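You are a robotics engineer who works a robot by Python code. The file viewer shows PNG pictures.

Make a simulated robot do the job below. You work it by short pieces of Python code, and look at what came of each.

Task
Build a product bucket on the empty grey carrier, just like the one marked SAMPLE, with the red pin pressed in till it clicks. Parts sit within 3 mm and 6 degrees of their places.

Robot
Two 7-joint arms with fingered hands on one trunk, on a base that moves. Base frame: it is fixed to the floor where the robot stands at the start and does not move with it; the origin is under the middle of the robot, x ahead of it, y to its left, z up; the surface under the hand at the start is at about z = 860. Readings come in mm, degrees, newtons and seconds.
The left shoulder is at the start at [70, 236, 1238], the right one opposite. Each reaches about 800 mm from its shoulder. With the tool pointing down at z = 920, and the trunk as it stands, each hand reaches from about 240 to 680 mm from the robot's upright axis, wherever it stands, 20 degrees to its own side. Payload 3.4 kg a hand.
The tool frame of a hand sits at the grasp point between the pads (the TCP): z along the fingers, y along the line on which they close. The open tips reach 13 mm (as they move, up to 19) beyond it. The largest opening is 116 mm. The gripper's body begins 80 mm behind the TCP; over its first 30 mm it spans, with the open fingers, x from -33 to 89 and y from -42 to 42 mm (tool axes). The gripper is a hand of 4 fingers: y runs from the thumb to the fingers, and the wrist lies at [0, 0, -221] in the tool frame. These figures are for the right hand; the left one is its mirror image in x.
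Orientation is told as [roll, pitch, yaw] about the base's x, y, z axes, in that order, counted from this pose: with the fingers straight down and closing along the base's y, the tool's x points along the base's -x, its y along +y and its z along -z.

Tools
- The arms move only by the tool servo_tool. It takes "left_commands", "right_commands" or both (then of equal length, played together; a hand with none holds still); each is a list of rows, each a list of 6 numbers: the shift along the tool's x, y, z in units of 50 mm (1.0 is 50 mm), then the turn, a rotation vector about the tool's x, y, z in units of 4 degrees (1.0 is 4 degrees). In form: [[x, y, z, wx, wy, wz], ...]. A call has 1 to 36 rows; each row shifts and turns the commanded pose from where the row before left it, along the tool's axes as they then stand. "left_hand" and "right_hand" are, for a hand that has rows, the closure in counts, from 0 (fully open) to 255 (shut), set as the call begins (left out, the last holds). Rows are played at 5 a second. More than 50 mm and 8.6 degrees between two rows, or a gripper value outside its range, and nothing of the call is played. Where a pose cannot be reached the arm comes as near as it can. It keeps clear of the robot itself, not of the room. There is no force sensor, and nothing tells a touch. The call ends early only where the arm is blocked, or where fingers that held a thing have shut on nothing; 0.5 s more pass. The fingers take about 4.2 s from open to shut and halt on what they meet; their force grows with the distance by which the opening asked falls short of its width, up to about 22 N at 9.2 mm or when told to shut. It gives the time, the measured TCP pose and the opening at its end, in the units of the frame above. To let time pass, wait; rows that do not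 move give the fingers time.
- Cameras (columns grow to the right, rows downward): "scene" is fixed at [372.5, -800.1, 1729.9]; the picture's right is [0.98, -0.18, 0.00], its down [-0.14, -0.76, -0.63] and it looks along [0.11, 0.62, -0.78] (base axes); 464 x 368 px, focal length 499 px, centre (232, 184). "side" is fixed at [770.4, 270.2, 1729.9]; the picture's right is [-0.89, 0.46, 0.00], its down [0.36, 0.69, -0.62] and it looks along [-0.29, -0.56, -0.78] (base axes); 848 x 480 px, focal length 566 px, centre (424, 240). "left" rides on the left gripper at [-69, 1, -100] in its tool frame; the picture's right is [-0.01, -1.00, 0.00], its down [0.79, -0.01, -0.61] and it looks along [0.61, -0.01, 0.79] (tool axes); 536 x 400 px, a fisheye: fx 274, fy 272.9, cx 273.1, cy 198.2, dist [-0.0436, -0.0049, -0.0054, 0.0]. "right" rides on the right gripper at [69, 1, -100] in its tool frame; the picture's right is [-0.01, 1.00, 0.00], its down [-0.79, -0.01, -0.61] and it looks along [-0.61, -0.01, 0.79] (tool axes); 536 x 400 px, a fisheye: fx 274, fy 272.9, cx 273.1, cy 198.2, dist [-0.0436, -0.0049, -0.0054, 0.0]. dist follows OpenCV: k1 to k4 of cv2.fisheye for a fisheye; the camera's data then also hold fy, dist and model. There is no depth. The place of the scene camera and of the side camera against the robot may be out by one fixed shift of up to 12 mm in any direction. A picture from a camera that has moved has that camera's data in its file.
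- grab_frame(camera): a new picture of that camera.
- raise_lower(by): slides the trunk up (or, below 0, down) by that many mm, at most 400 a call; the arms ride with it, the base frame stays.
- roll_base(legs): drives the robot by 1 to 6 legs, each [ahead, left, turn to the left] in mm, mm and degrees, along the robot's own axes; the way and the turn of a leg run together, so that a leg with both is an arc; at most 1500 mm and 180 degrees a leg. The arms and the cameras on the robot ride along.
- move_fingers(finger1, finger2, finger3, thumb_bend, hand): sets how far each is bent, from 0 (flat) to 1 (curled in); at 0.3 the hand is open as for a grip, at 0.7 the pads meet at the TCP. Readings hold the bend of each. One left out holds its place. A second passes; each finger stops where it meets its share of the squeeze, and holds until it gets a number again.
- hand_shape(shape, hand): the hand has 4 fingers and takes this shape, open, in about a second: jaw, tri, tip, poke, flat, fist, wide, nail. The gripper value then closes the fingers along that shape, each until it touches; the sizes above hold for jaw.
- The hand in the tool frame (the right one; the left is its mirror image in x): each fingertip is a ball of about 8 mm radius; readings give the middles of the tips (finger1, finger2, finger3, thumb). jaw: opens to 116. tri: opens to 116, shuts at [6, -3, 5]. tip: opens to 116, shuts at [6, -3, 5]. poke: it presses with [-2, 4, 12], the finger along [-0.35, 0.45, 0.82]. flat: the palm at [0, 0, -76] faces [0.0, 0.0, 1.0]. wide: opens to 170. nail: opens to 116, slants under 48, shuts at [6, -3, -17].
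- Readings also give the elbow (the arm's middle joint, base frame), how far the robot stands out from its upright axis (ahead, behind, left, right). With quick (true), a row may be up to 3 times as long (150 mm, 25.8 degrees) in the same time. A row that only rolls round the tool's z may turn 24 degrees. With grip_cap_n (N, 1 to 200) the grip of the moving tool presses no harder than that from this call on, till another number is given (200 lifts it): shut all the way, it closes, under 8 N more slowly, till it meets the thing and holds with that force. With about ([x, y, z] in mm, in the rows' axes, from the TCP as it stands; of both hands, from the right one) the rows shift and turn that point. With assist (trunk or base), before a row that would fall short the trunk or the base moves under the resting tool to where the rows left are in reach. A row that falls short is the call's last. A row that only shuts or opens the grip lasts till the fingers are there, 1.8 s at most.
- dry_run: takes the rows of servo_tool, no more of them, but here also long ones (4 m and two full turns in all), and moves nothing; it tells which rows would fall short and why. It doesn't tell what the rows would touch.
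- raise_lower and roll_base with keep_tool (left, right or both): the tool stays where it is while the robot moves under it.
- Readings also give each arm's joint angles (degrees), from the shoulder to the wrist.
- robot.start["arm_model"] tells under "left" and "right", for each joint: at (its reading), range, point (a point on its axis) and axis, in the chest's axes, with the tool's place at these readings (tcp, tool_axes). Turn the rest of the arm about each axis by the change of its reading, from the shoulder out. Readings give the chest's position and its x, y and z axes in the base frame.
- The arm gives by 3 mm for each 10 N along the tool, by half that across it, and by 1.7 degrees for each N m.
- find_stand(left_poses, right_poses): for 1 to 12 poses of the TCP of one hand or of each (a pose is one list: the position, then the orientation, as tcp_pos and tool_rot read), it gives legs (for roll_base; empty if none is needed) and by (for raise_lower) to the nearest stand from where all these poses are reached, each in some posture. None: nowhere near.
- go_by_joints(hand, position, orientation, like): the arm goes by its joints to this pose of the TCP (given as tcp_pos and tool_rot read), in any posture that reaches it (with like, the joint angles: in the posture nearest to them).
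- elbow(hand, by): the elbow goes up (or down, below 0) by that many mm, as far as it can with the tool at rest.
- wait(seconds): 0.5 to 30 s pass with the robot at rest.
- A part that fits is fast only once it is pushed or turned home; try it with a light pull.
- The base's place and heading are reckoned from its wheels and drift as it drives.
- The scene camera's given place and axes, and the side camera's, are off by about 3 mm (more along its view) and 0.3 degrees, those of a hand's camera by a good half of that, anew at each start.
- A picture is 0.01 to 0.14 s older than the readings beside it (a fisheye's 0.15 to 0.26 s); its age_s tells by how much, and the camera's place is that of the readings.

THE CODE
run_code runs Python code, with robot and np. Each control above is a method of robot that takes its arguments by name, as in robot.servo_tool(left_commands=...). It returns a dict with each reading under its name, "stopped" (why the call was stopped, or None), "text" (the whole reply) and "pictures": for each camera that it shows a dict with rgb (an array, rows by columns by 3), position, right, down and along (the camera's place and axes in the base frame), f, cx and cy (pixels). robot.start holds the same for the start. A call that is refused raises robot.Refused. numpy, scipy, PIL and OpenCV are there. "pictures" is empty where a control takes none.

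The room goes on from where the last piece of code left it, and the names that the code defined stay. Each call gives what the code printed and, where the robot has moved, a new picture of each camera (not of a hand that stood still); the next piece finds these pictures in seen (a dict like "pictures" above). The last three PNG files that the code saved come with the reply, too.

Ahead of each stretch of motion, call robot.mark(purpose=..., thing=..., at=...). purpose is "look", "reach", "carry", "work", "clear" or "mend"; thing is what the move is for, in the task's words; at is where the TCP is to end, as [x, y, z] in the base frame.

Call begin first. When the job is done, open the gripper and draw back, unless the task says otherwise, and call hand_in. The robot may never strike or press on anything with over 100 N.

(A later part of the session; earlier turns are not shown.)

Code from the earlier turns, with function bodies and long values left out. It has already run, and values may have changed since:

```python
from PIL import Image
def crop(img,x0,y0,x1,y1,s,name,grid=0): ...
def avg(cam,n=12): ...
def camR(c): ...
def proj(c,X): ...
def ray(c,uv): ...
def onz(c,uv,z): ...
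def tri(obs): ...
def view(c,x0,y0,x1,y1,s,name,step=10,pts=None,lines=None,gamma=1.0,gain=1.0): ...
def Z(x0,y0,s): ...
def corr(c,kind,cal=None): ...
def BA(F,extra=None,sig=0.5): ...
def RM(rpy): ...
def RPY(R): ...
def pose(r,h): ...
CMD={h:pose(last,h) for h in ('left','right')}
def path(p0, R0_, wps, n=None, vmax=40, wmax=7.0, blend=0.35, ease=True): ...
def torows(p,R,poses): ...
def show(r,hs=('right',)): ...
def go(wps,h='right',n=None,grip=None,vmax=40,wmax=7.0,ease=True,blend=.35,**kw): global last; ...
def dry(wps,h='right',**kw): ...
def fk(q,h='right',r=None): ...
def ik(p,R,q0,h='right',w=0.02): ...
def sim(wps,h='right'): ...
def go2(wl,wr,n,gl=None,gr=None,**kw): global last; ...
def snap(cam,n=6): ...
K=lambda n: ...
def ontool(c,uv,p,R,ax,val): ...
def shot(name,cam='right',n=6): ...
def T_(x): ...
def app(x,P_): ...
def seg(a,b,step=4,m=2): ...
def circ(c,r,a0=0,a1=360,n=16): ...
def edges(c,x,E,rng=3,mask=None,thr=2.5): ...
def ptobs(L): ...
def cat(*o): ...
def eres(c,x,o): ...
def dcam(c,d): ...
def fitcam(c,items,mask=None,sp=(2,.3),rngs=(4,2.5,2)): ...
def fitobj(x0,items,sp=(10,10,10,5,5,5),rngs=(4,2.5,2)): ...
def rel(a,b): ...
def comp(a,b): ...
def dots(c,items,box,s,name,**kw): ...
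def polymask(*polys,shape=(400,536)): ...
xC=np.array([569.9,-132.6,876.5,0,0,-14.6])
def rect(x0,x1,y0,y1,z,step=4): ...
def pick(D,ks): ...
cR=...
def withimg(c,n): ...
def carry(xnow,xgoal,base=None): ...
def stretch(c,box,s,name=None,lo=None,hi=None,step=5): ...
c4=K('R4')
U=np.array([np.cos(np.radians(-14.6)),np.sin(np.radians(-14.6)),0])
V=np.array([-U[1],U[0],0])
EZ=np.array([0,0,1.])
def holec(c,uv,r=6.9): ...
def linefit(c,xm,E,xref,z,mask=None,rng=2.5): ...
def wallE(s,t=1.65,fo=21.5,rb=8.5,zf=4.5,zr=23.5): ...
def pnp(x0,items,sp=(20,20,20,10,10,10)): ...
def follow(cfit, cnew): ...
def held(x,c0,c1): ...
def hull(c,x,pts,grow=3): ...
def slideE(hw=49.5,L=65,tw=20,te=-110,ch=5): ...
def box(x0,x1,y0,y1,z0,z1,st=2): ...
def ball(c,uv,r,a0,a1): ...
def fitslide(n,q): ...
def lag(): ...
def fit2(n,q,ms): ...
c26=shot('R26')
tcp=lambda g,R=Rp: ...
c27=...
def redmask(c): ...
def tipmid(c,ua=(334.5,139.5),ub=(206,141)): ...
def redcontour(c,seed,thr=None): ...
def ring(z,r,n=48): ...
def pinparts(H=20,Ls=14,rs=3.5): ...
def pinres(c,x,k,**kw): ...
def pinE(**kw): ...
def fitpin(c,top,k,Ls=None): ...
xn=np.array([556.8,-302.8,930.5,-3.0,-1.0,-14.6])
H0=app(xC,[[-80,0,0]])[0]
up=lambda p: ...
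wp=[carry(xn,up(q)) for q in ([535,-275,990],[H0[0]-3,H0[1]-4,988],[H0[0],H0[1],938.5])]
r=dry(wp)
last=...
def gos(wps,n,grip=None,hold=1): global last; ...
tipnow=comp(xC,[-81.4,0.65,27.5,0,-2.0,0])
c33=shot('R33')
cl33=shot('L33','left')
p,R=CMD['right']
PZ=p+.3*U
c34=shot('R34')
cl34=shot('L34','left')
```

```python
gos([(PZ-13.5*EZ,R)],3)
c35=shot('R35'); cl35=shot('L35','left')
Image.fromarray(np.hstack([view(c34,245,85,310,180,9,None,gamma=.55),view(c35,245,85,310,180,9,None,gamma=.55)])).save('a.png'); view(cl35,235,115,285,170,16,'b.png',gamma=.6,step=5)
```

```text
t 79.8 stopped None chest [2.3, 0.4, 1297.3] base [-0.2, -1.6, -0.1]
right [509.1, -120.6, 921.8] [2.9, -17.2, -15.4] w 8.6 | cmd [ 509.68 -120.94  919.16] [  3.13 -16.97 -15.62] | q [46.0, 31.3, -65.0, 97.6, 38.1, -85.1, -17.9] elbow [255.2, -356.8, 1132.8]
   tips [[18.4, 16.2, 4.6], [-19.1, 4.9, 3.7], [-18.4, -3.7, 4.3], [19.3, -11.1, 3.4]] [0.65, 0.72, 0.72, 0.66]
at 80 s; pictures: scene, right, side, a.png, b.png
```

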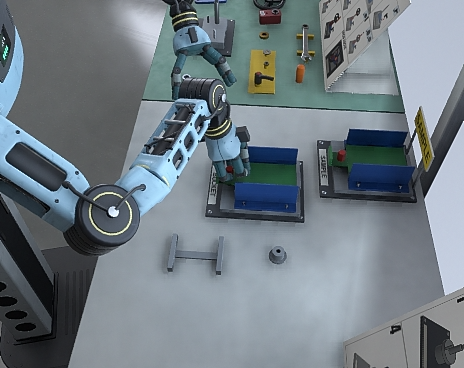

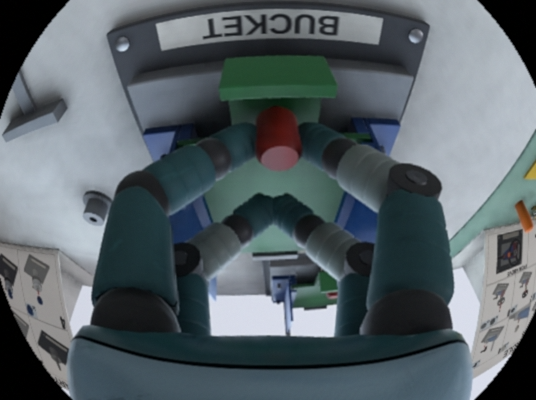

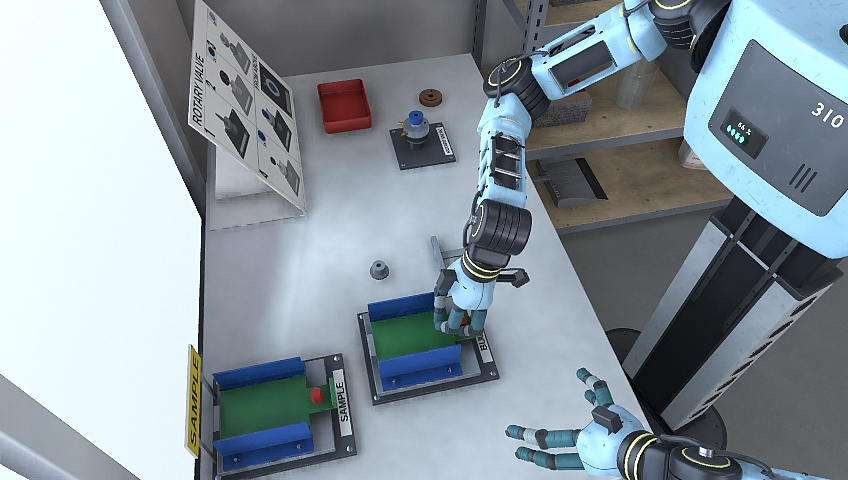

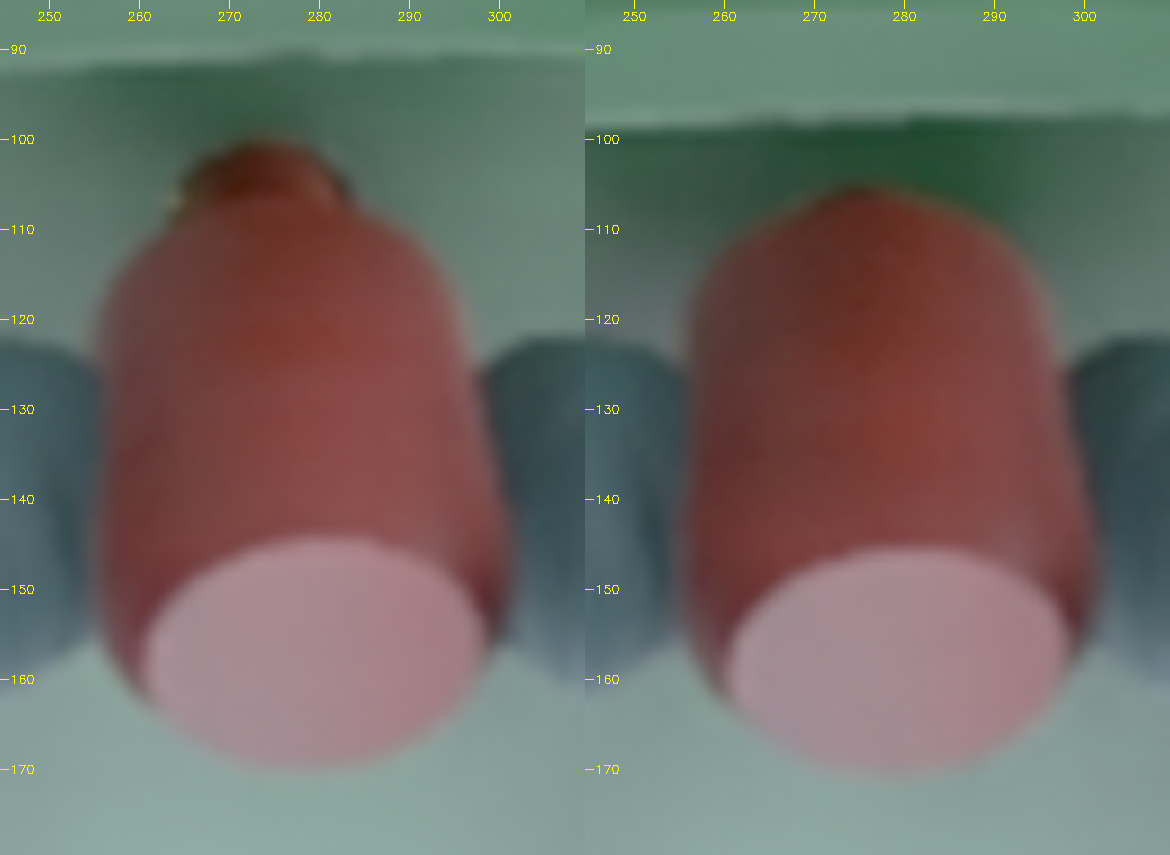

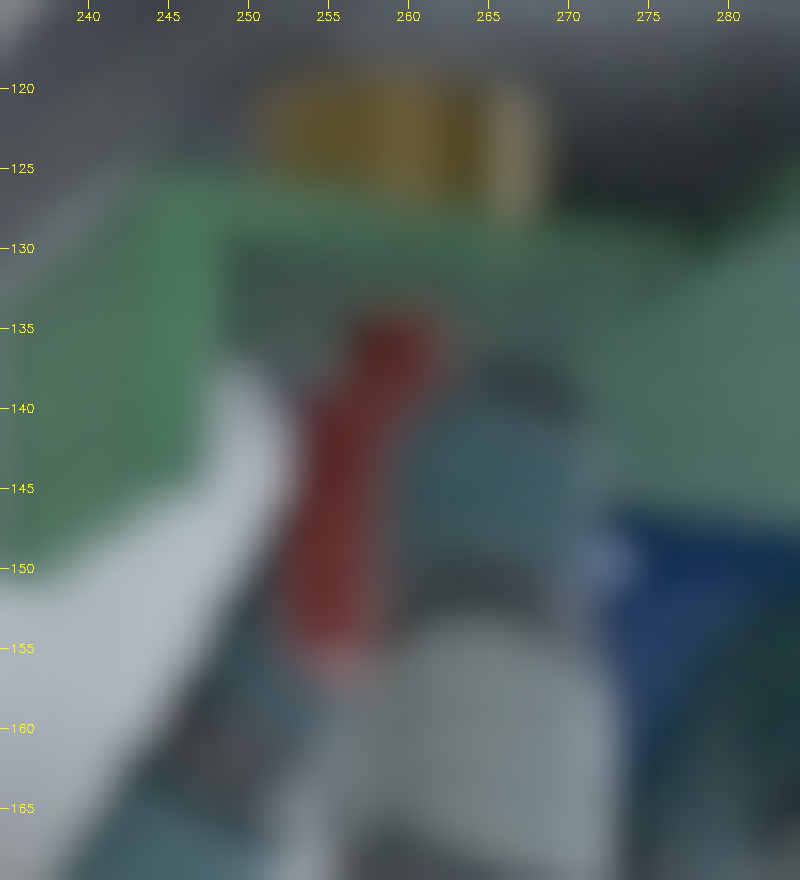

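```python
gos([(PZ-24*EZ,R)],4)
c36=shot('R36'); cl36=shot('L36','left')
Image.fromarray(np.hstack([view(c35,245,85,310,180,9,None,gamma=.55),view(c36,245,85,310,180,9,None,gamma=.55)])).save('a.png'); view(cl36,235,115,285,170,16,'b.png',gamma=.6,step=5)
```

```text
t 80.9 stopped None chest [1.3, 0.2, 1298.0] base [-0.2, -1.6, -0.1]
right [508.6, -120.4, 917.0] [2.9, -17.2, -15.4] w 8.8 | cmd [ 509.68 -120.94  908.66] [  3.13 -16.97 -15.62] | q [45.6, 31.1, -65.2, 96.7, 37.8, -84.2, -18.2] elbow [254.2, -350.5, 1135.0]
   tips [[18.4, 16.2, 4.6], [-19.1, 4.9, 3.7], [-18.4, -3.7, 4.3], [18.0, -11.0, 2.5]] [0.65, 0.72, 0.72, 0.66]
at 81 s; pictures: scene, right, side, a.png, b.png
```

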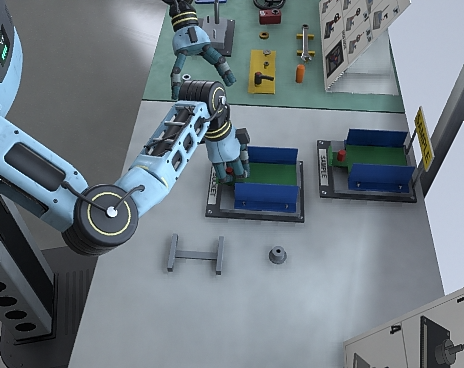

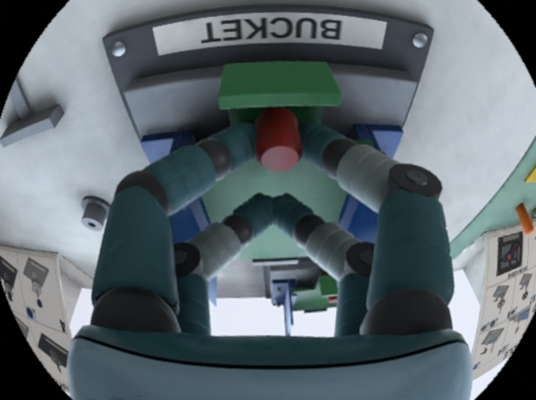

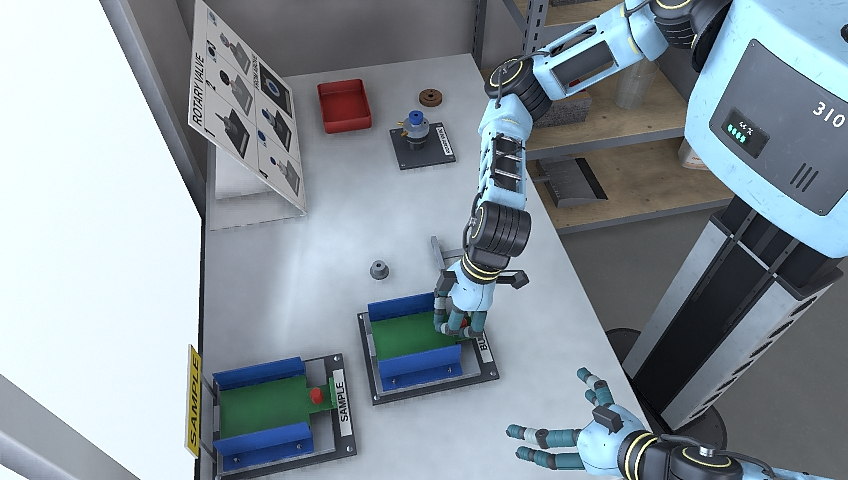

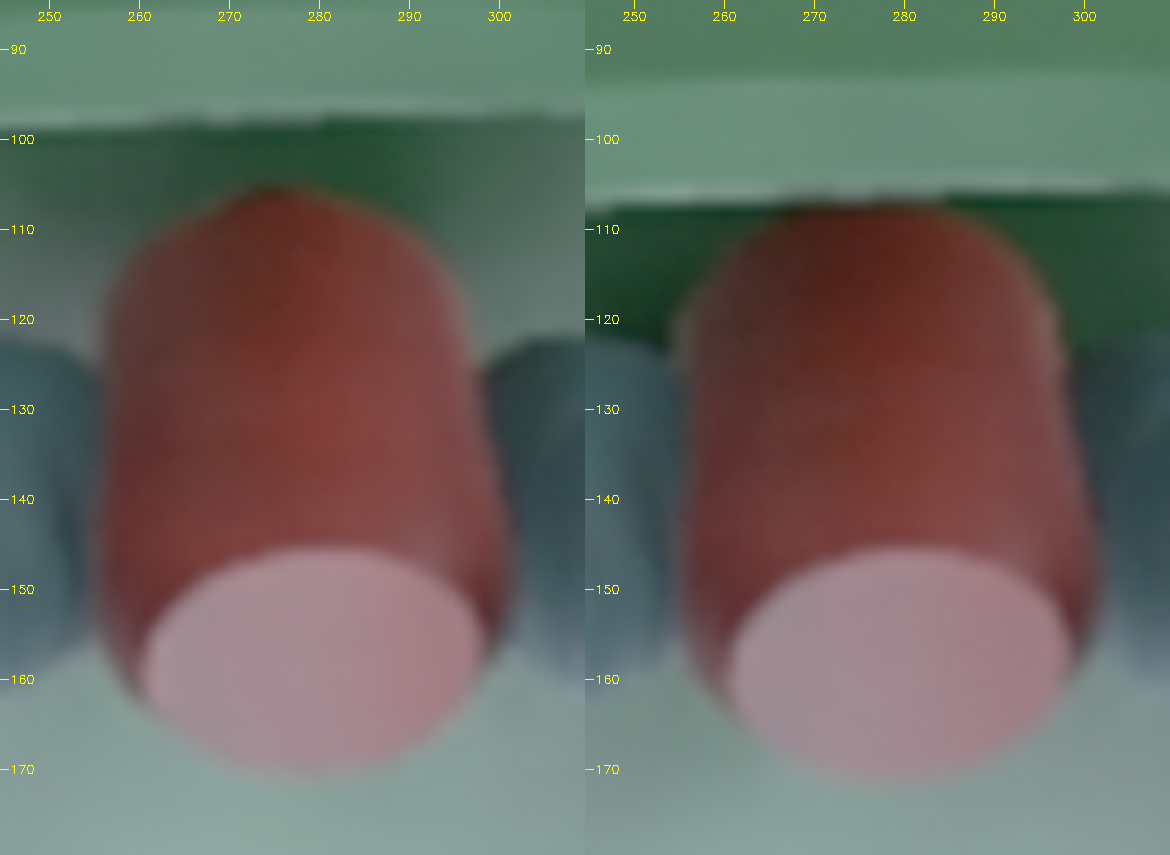

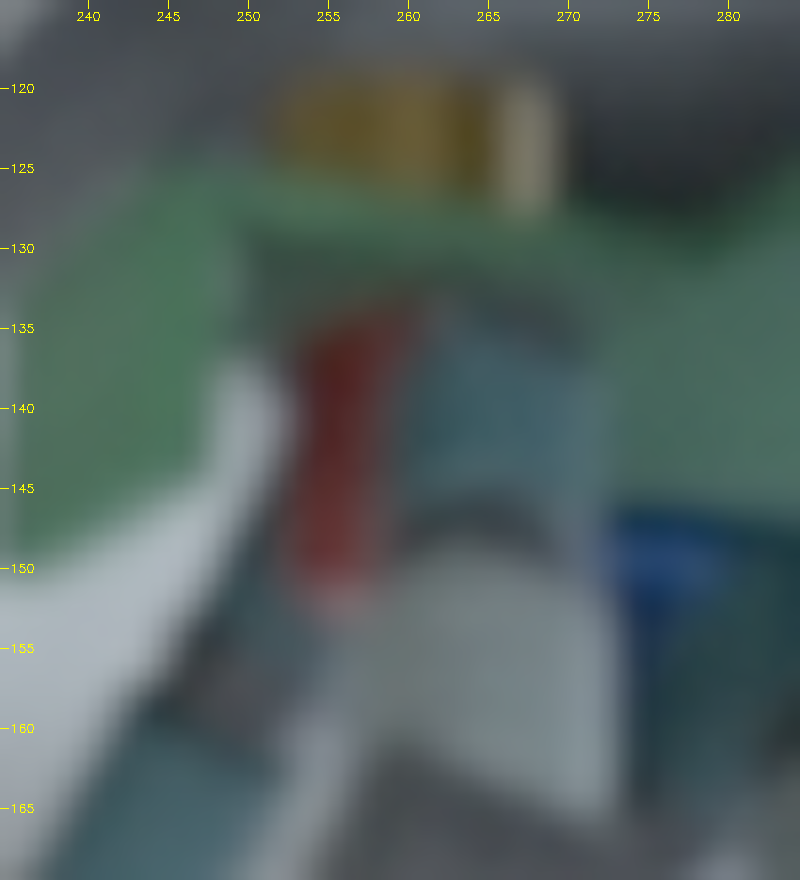

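```python
def redview(c,box,s,lo=-25,hi=45):
    im=c['rgb'].astype(float); v=np.clip((im[...,0]-im[...,1]-lo)/(hi-lo),0,1)*255; d=dict(c); d['rgb']=np.dstack([v,v,v]); return view(d,*box,s,None,step=5)
cl36=shot('L36','left',16)
Image.fromarray(np.hstack([redview(K(n),(245,125,270,178),12) for n in('L32','L33','L34','L35','L36')])).save('a.png')
view(c36,200,50,360,180,8,'b.png',gamma=.6)
Image.fromarray(np.hstack([view(c26,15,175,75,235,12,None,gamma=.6,step=5),view(c4,260,268,320,328,12,None,gamma=.6,step=5)])).save('c.png')
```

```text
at 81 s; pictures: a.png, b.png, c.png
```

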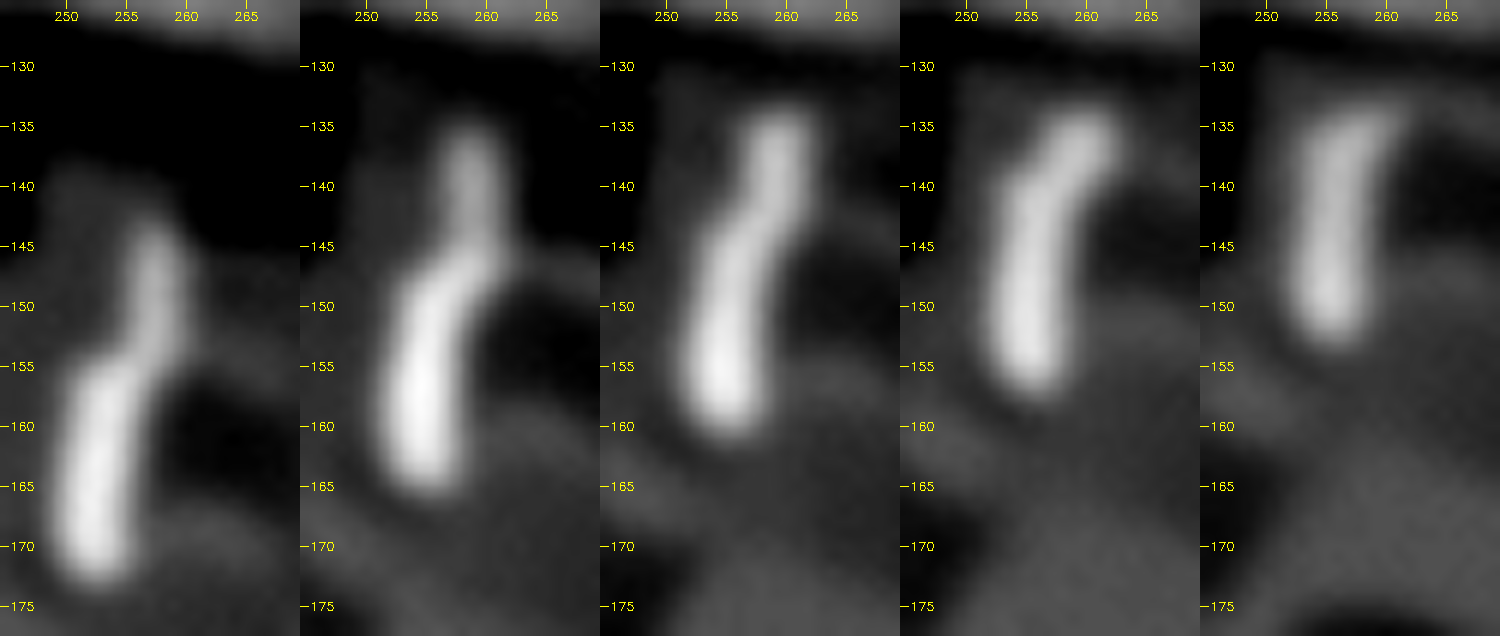

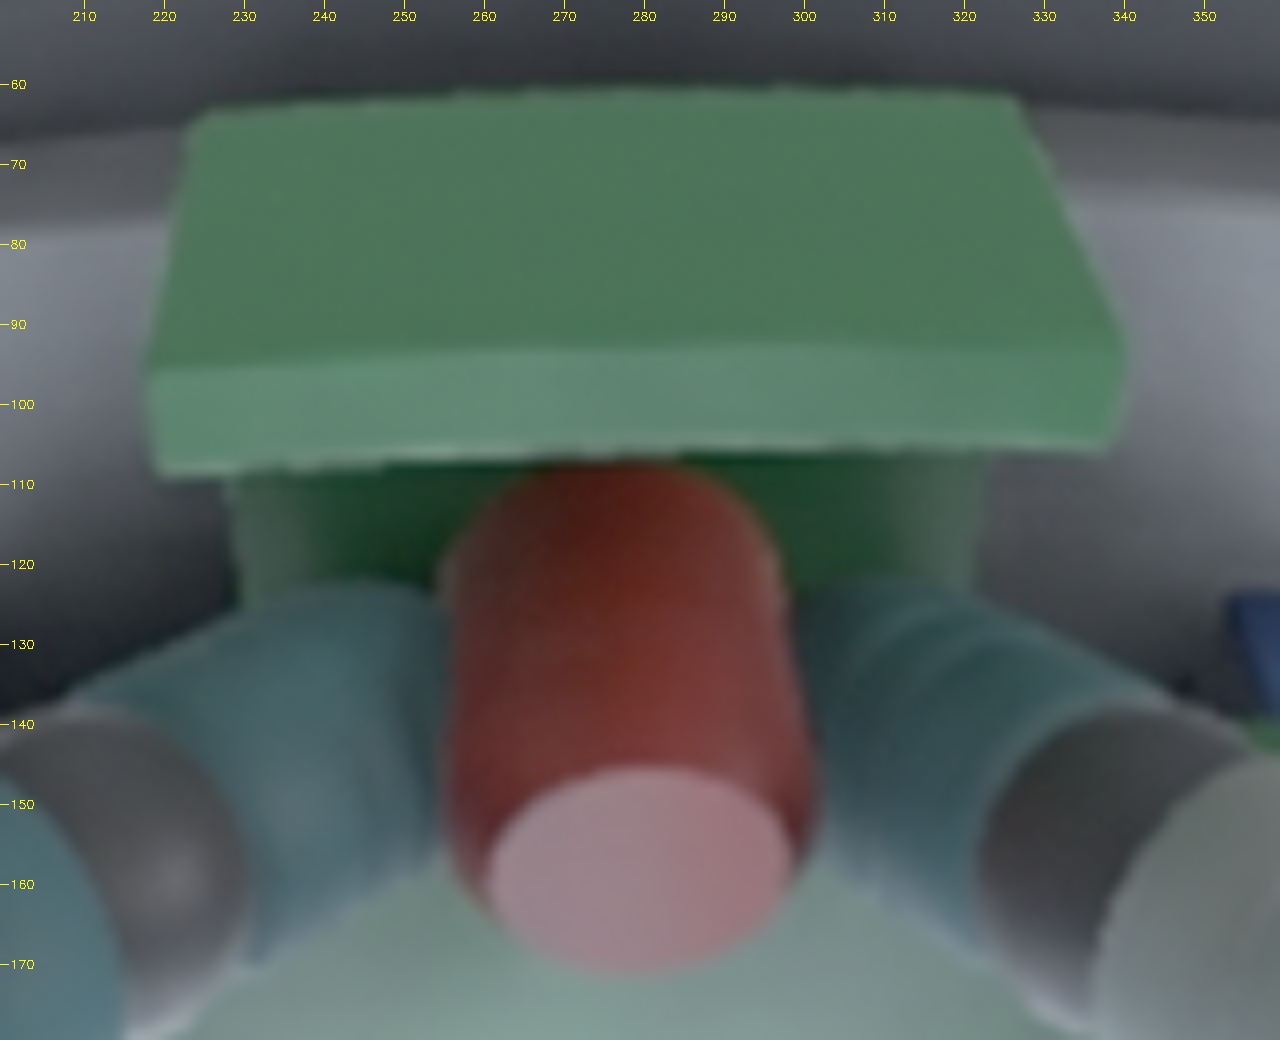

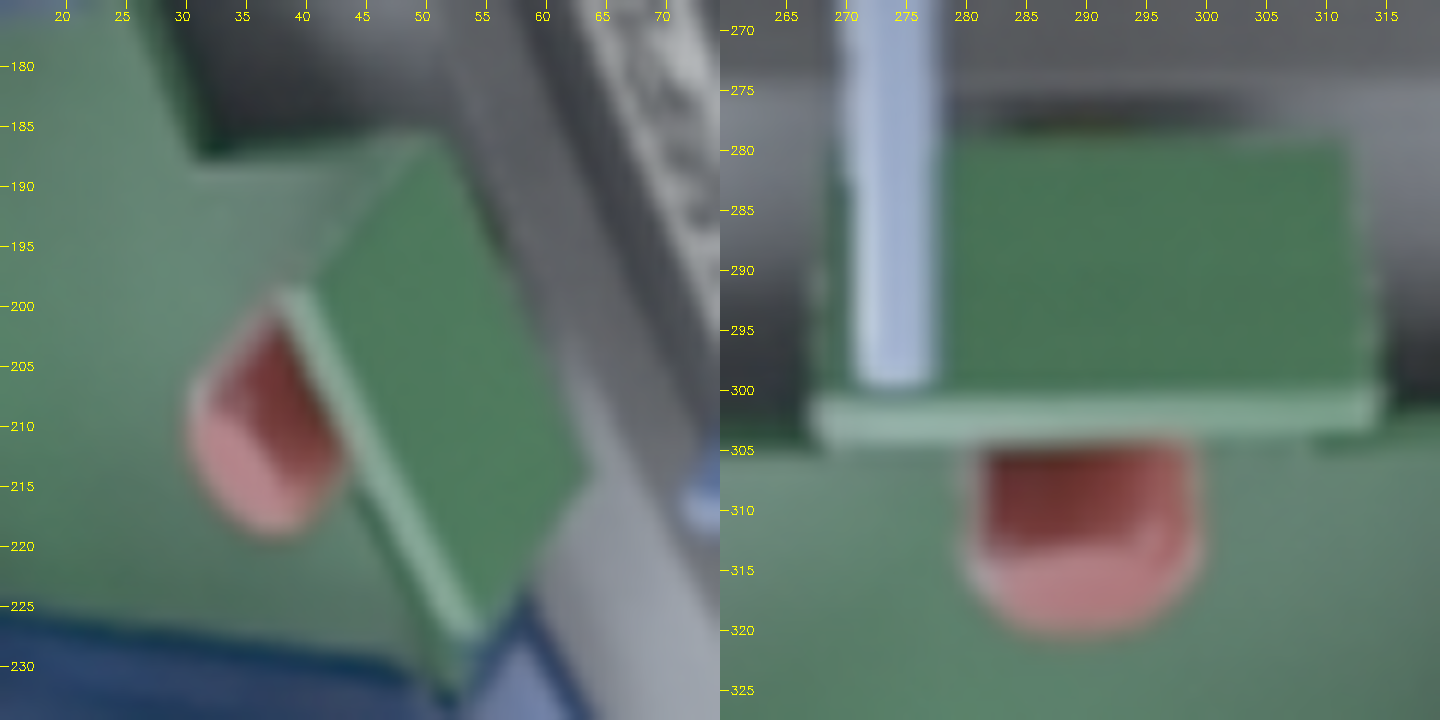

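```python
def pinheight(c,ua,ub,utop,wid=40):
    # handle's outer top corners ua, ub (same height), pin's top centre
    o=c['position']; a=onz(c,ua,o[2]-100);b=onz(c,ub,o[2]-100); s=wid/np.linalg.norm(a-b); m=o+((a+b)/2-o)*s
    d=ray(c,utop); t=o+d*((m-o)@U+29.0)/(d@U); return t[2]-m[2],m,np.linalg.norm(t-o)
print('sample',pinheight(cR,(266.8,300.5),(314.6,299.8),(289.5,316.6)))
g36=follow(c27,c36)
print('ours',pinheight(g36,(217.2,96),(340.6,93.3),(279.6,158.3)))
print('ours at 35',pinheight(follow(c27,c35),(219.2,88.3),(337,85.8),(279.4,158.0)))
```

```text
sample (np.float64(0.4657145396515716), array([714.29, -99.32, 919.46]), np.float64(256.67157374512436))
ours (np.float64(1.688555210006598), array([ 464.42, -105.88,  908.11]), np.float64(105.69373889926263))
ours at 35 (np.float64(6.6162954179463895), array([ 464.66, -105.87,  913.3 ]), np.float64(106.12504002057015))
at 81 s; pictures: none, as the robot has not moved
```

```python
gos([(PZ-29*EZ,R)],3)
c37=shot('R37'); cl37=shot('L37','left',12)
Image.fromarray(np.hstack([redview(K(n),(245,120,275,160),16) for n in('L36','L37')])).save('a.png')
view(c37,200,50,360,180,8,'b.png',gamma=.6)
```

```text
t 82.1 stopped None chest [-0.7, 0.5, 1297.9] base [-0.2, -1.6, -0.1]
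right [507.4, -120.4, 916.2] [3.2, -16.6, -15.4] w 9.9 | cmd [ 509.68 -120.94  903.66] [  3.13 -16.97 -15.62] | q [45.7, 30.8, -65.0, 95.8, 38.5, -83.9, -18.9] elbow [256.0, -355.7, 1133.0]
   tips [[18.4, 16.2, 4.6], [-19.1, 4.9, 3.7], [-18.4, -3.7, 4.3], [18.0, -11.0, 2.5]] [0.65, 0.72, 0.72, 0.66]
at 82 s; pictures: scene, side, a.png, b.png
```

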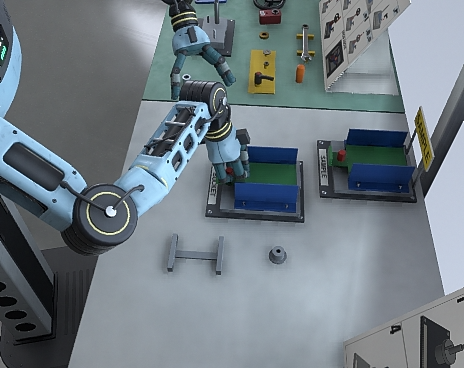

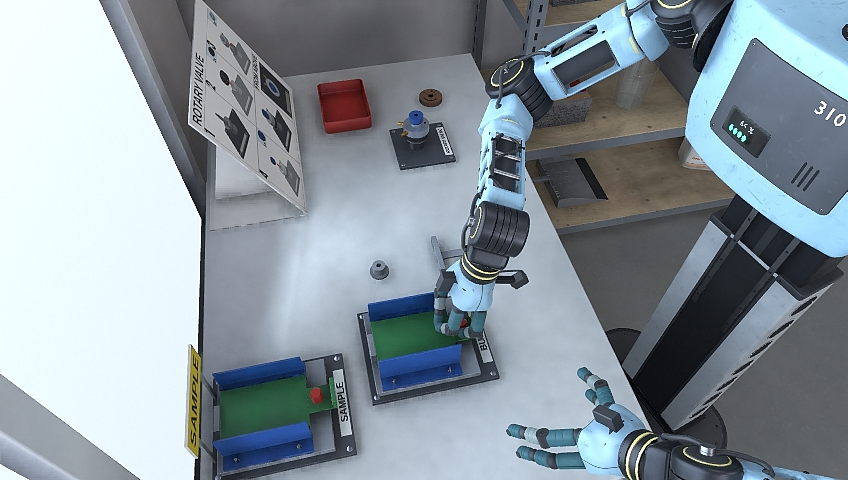

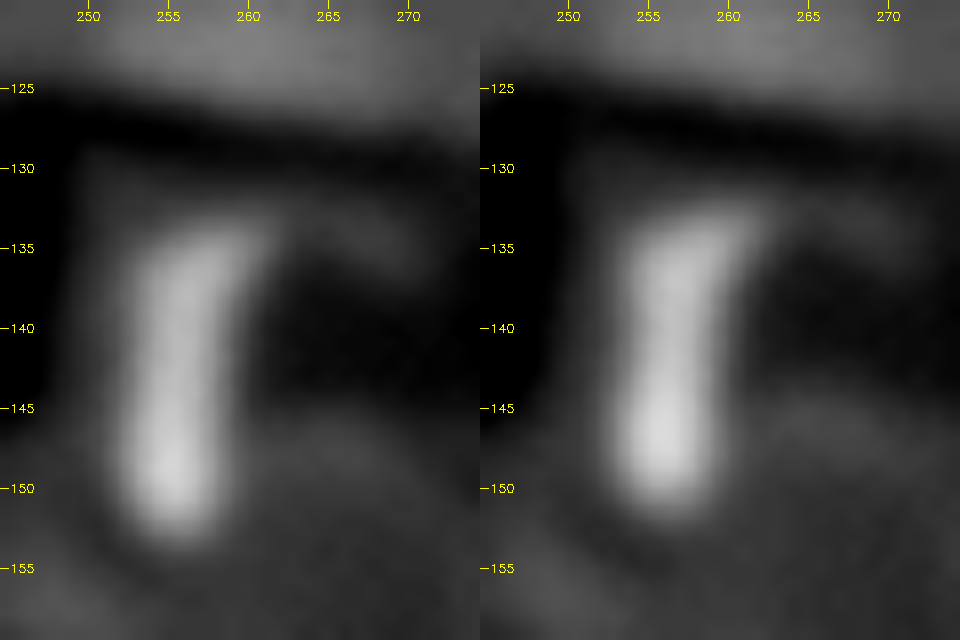

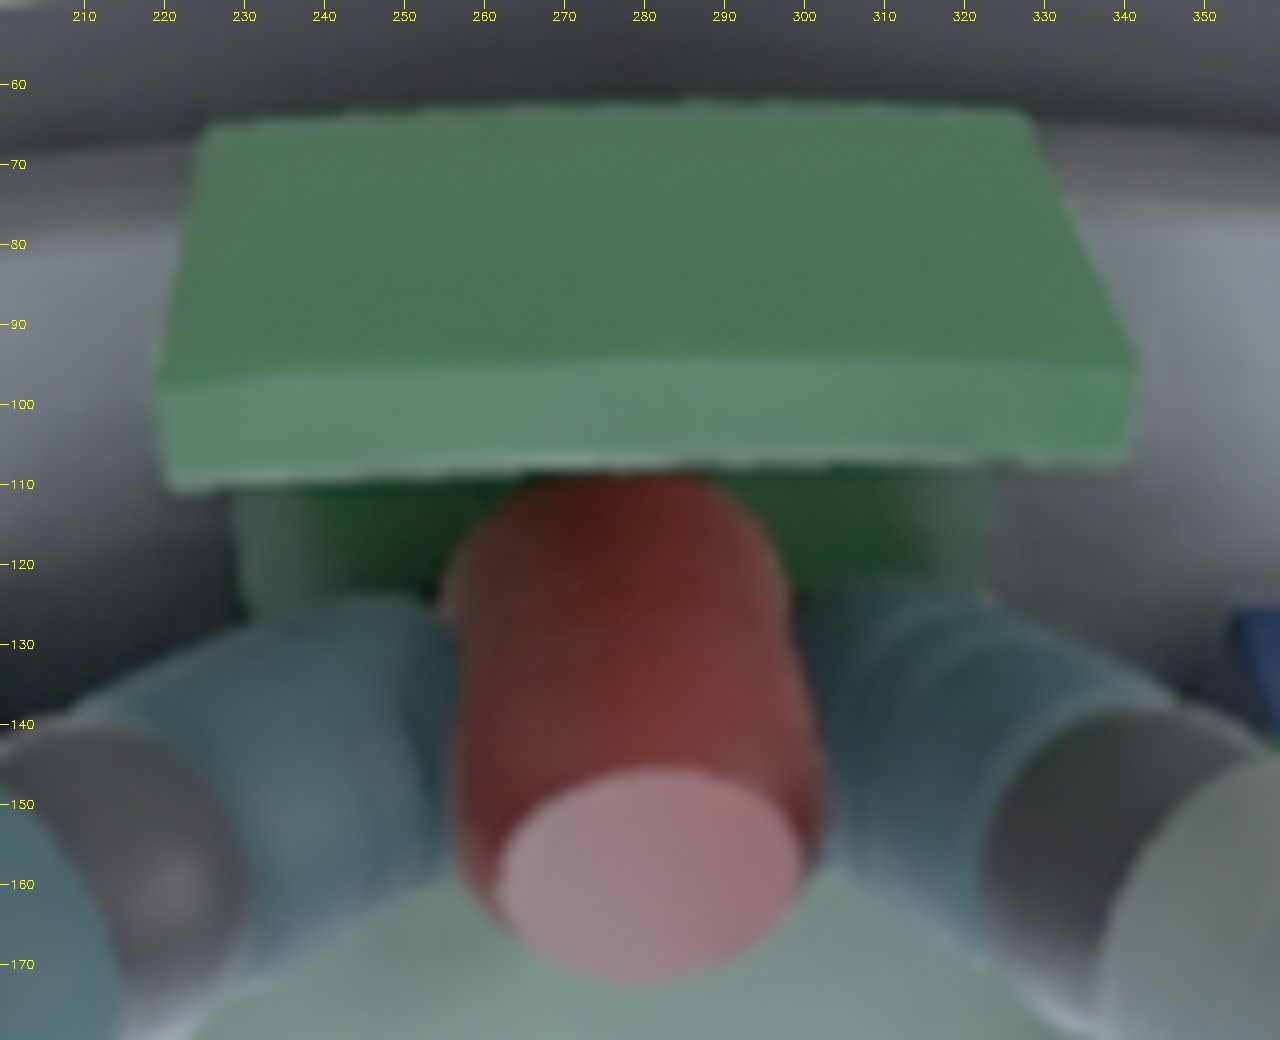

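```python
print('ours',pinheight(follow(c27,c37),(218.7,98),(342.2,95.5),(280.7,159.1)))
pt=np.r_[PZ[:2],920.0]
robot.mark(purpose='work',thing='red pin',at=pt.round(1).tolist())
gos([(pt,R)],4,hold=2)
c38=shot('R38'); cl38=shot('L38','left',12)
Image.fromarray(np.hstack([redview(K(n),(245,115,275,160),14) for n in('L33','L37','L38')])).save('a.png')
view(c38,200,50,360,180,8,'b.png',gamma=.6)
```

```text
ours (np.float64(1.1056148657347649), array([ 465.02, -105.54,  903.67]), np.float64(106.08728376751515))
t 83.4 stopped None chest [4.6, 0.2, 1297.3] base [-0.2, -1.5, -0.1]
right [509.0, -120.0, 918.4] [3.0, -16.9, -15.3] w 8.8 | cmd [ 509.68 -120.94  920.  ] [  3.13 -16.97 -15.62] | q [45.6, 31.4, -65.0, 97.5, 38.0, -84.7, -18.0] elbow [256.8, -357.3, 1133.2]
   tips [[18.4, 16.2, 4.6], [-19.1, 4.9, 3.7], [-18.4, -3.7, 4.3], [18.0, -11.0, 2.5]] [0.65, 0.72, 0.72, 0.66]
at 83 s; pictures: scene, side, a.png, b.png
```

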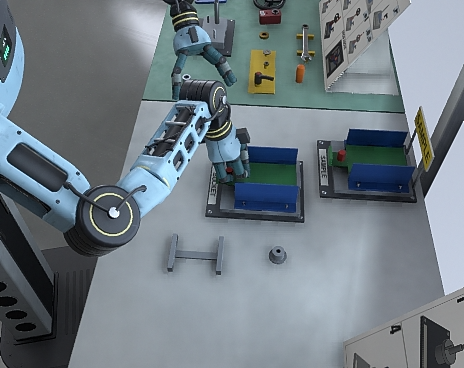

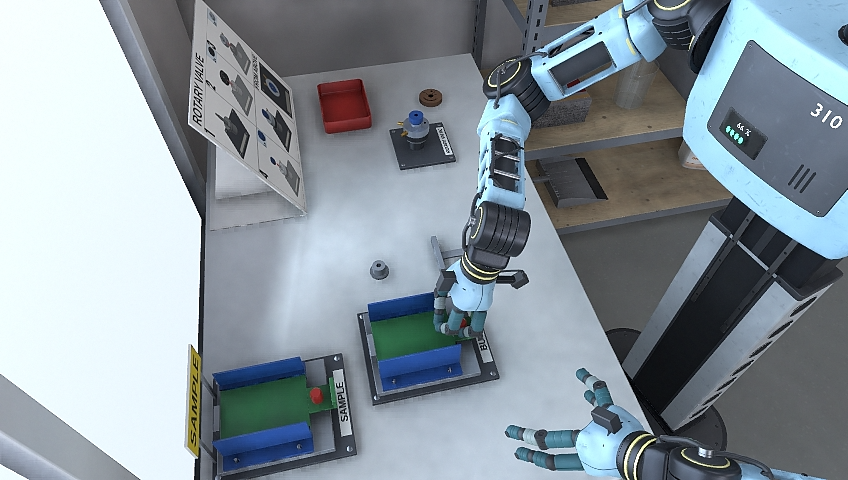

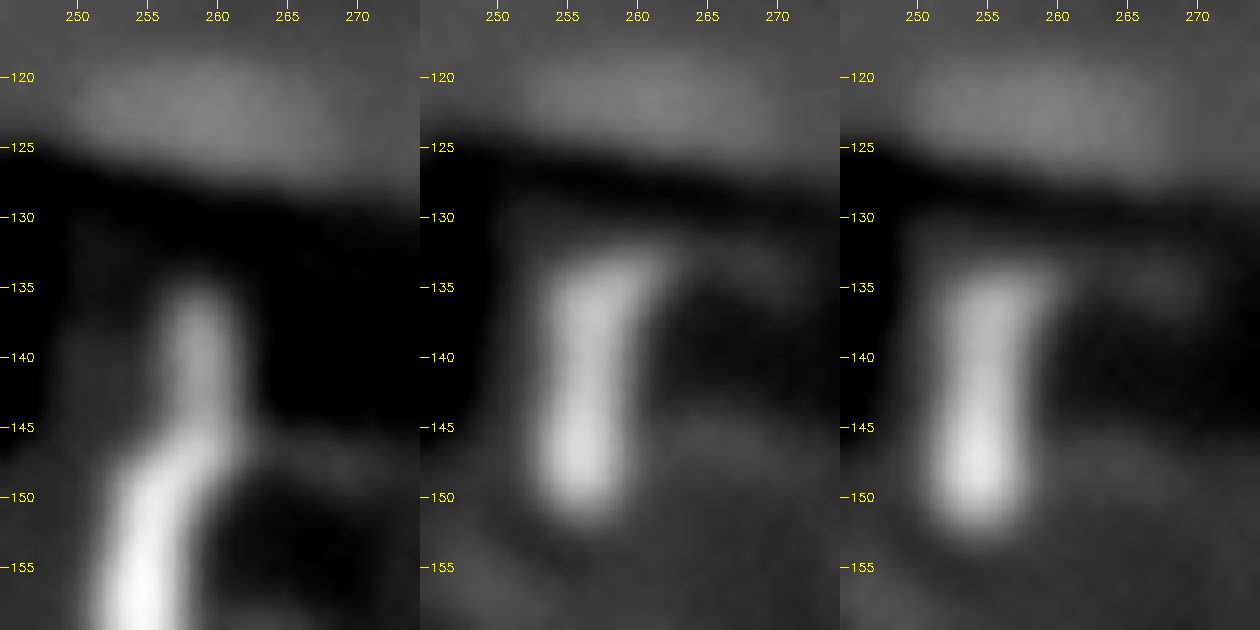

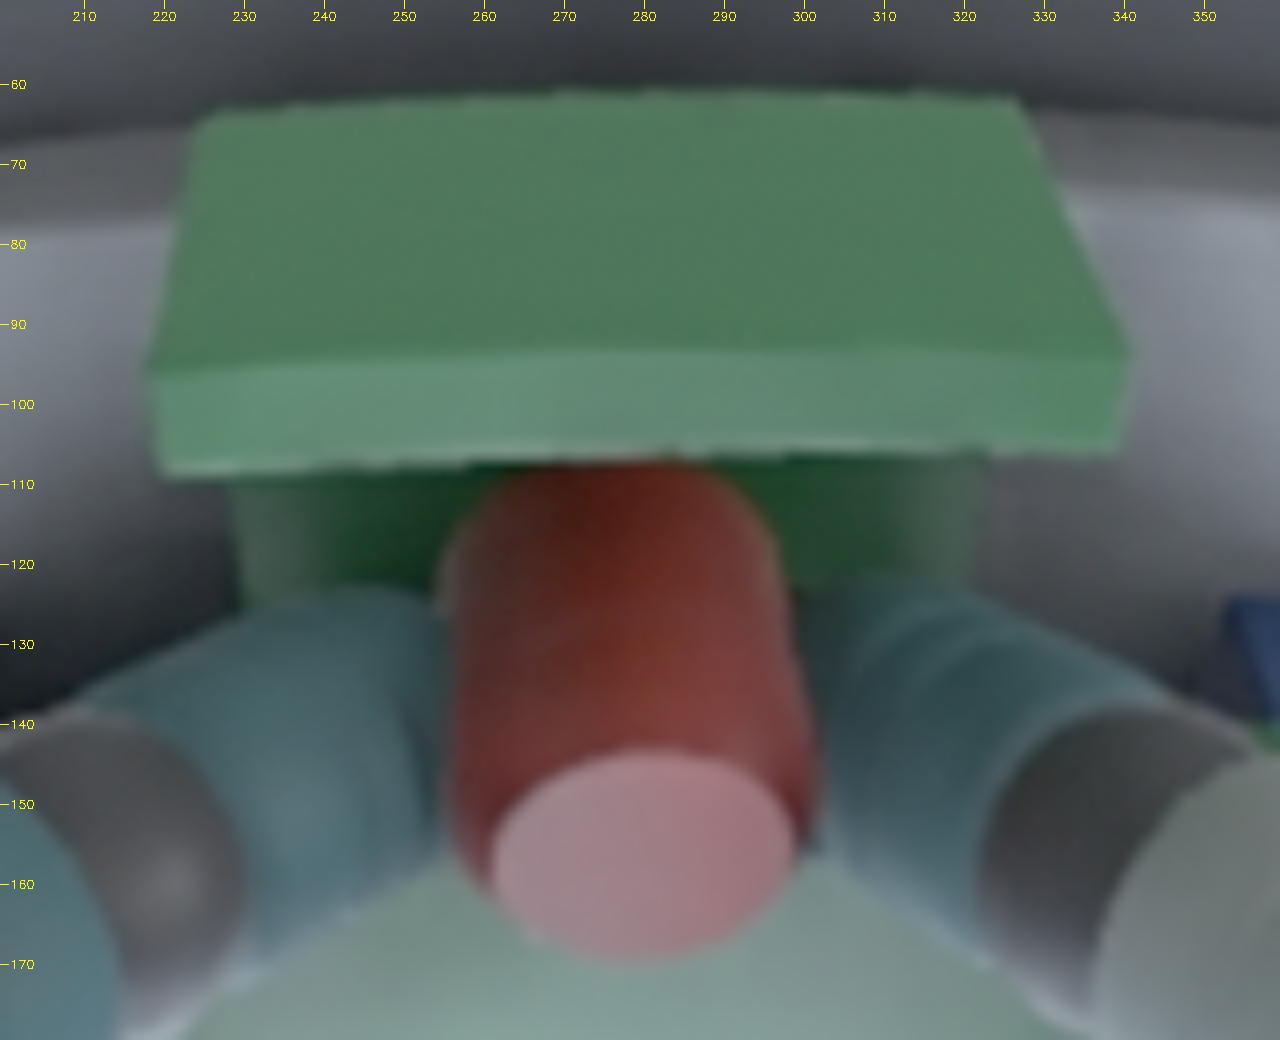

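```python
print('ours',pinheight(follow(c27,c38),(217.6,96.3),(340.8,93.7),(280.0,156.7)))
pe=np.r_[PZ[:2],1010.]-75*U-70*V
robot.mark(purpose='clear',thing='red pin',at=pe.round(1).tolist())
go([(np.r_[PZ[:2],917.5],R)],n=3,grip=203,ease=False)
q=np.r_[PZ[:2],0]+2.3*V
go([(q+[0,0,920],R),(q+[0,0,985]-5*U,R),(pe,[0,-17,-14.6])],n=11,blend=.45)
cs39=shot('S39','side',4); cc39=shot('C39','scene',4); cl39=shot('L39','left',12)
view(cs39,190,275,520,480,4,'a.png',gamma=.8,step=20); view(cl39,200,70,400,190,6,'b.png',gamma=.6)
```

```text
ours (np.float64(0.7055345636625816), array([ 464.61, -105.82,  919.41]), np.float64(106.5371325016683))
t 85.4 stopped None chest [2.9, -0.0, 1296.2] base [-0.2, -1.6, -0.1]
right [509.2, -120.0, 918.3] [2.9, -17.0, -15.4] w 23.7 | cmd [ 509.68 -120.94  917.5 ] [  3.13 -16.97 -15.62] | q [45.6, 31.2, -65.0, 97.2, 38.0, -84.6, -18.1] elbow [256.8, -357.3, 1133.2]
   tips [[18.6, 19.5, 4.7], [-18.6, 19.3, 4.4], [-19.1, -20.9, 4.6], [17.3, -20.1, 5.5]] [0.62, 0.62, 0.62, 0.62]
t 88.0 stopped None chest [2.3, -0.2, 1297.2] base [-0.2, -1.6, -0.1]
right [420.2, -168.6, 1010.8] [0.0, -17.3, -14.4] w 23.7 | cmd [ 419.46 -169.77 1010.  ] [ -0.  -17.  -14.6] | q [45.2, 48.0, -59.0, 128.2, 46.7, -100.4, -10.1] elbow [224.3, -423.7, 1164.9]
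   tips [[18.6, 19.5, 4.7], [-18.6, 19.3, 4.4], [-19.1, -20.9, 4.6], [17.3, -20.1, 5.5]] [0.62, 0.62, 0.62, 0.62]
at 88 s; pictures: scene, right, side, a.png, b.png
```

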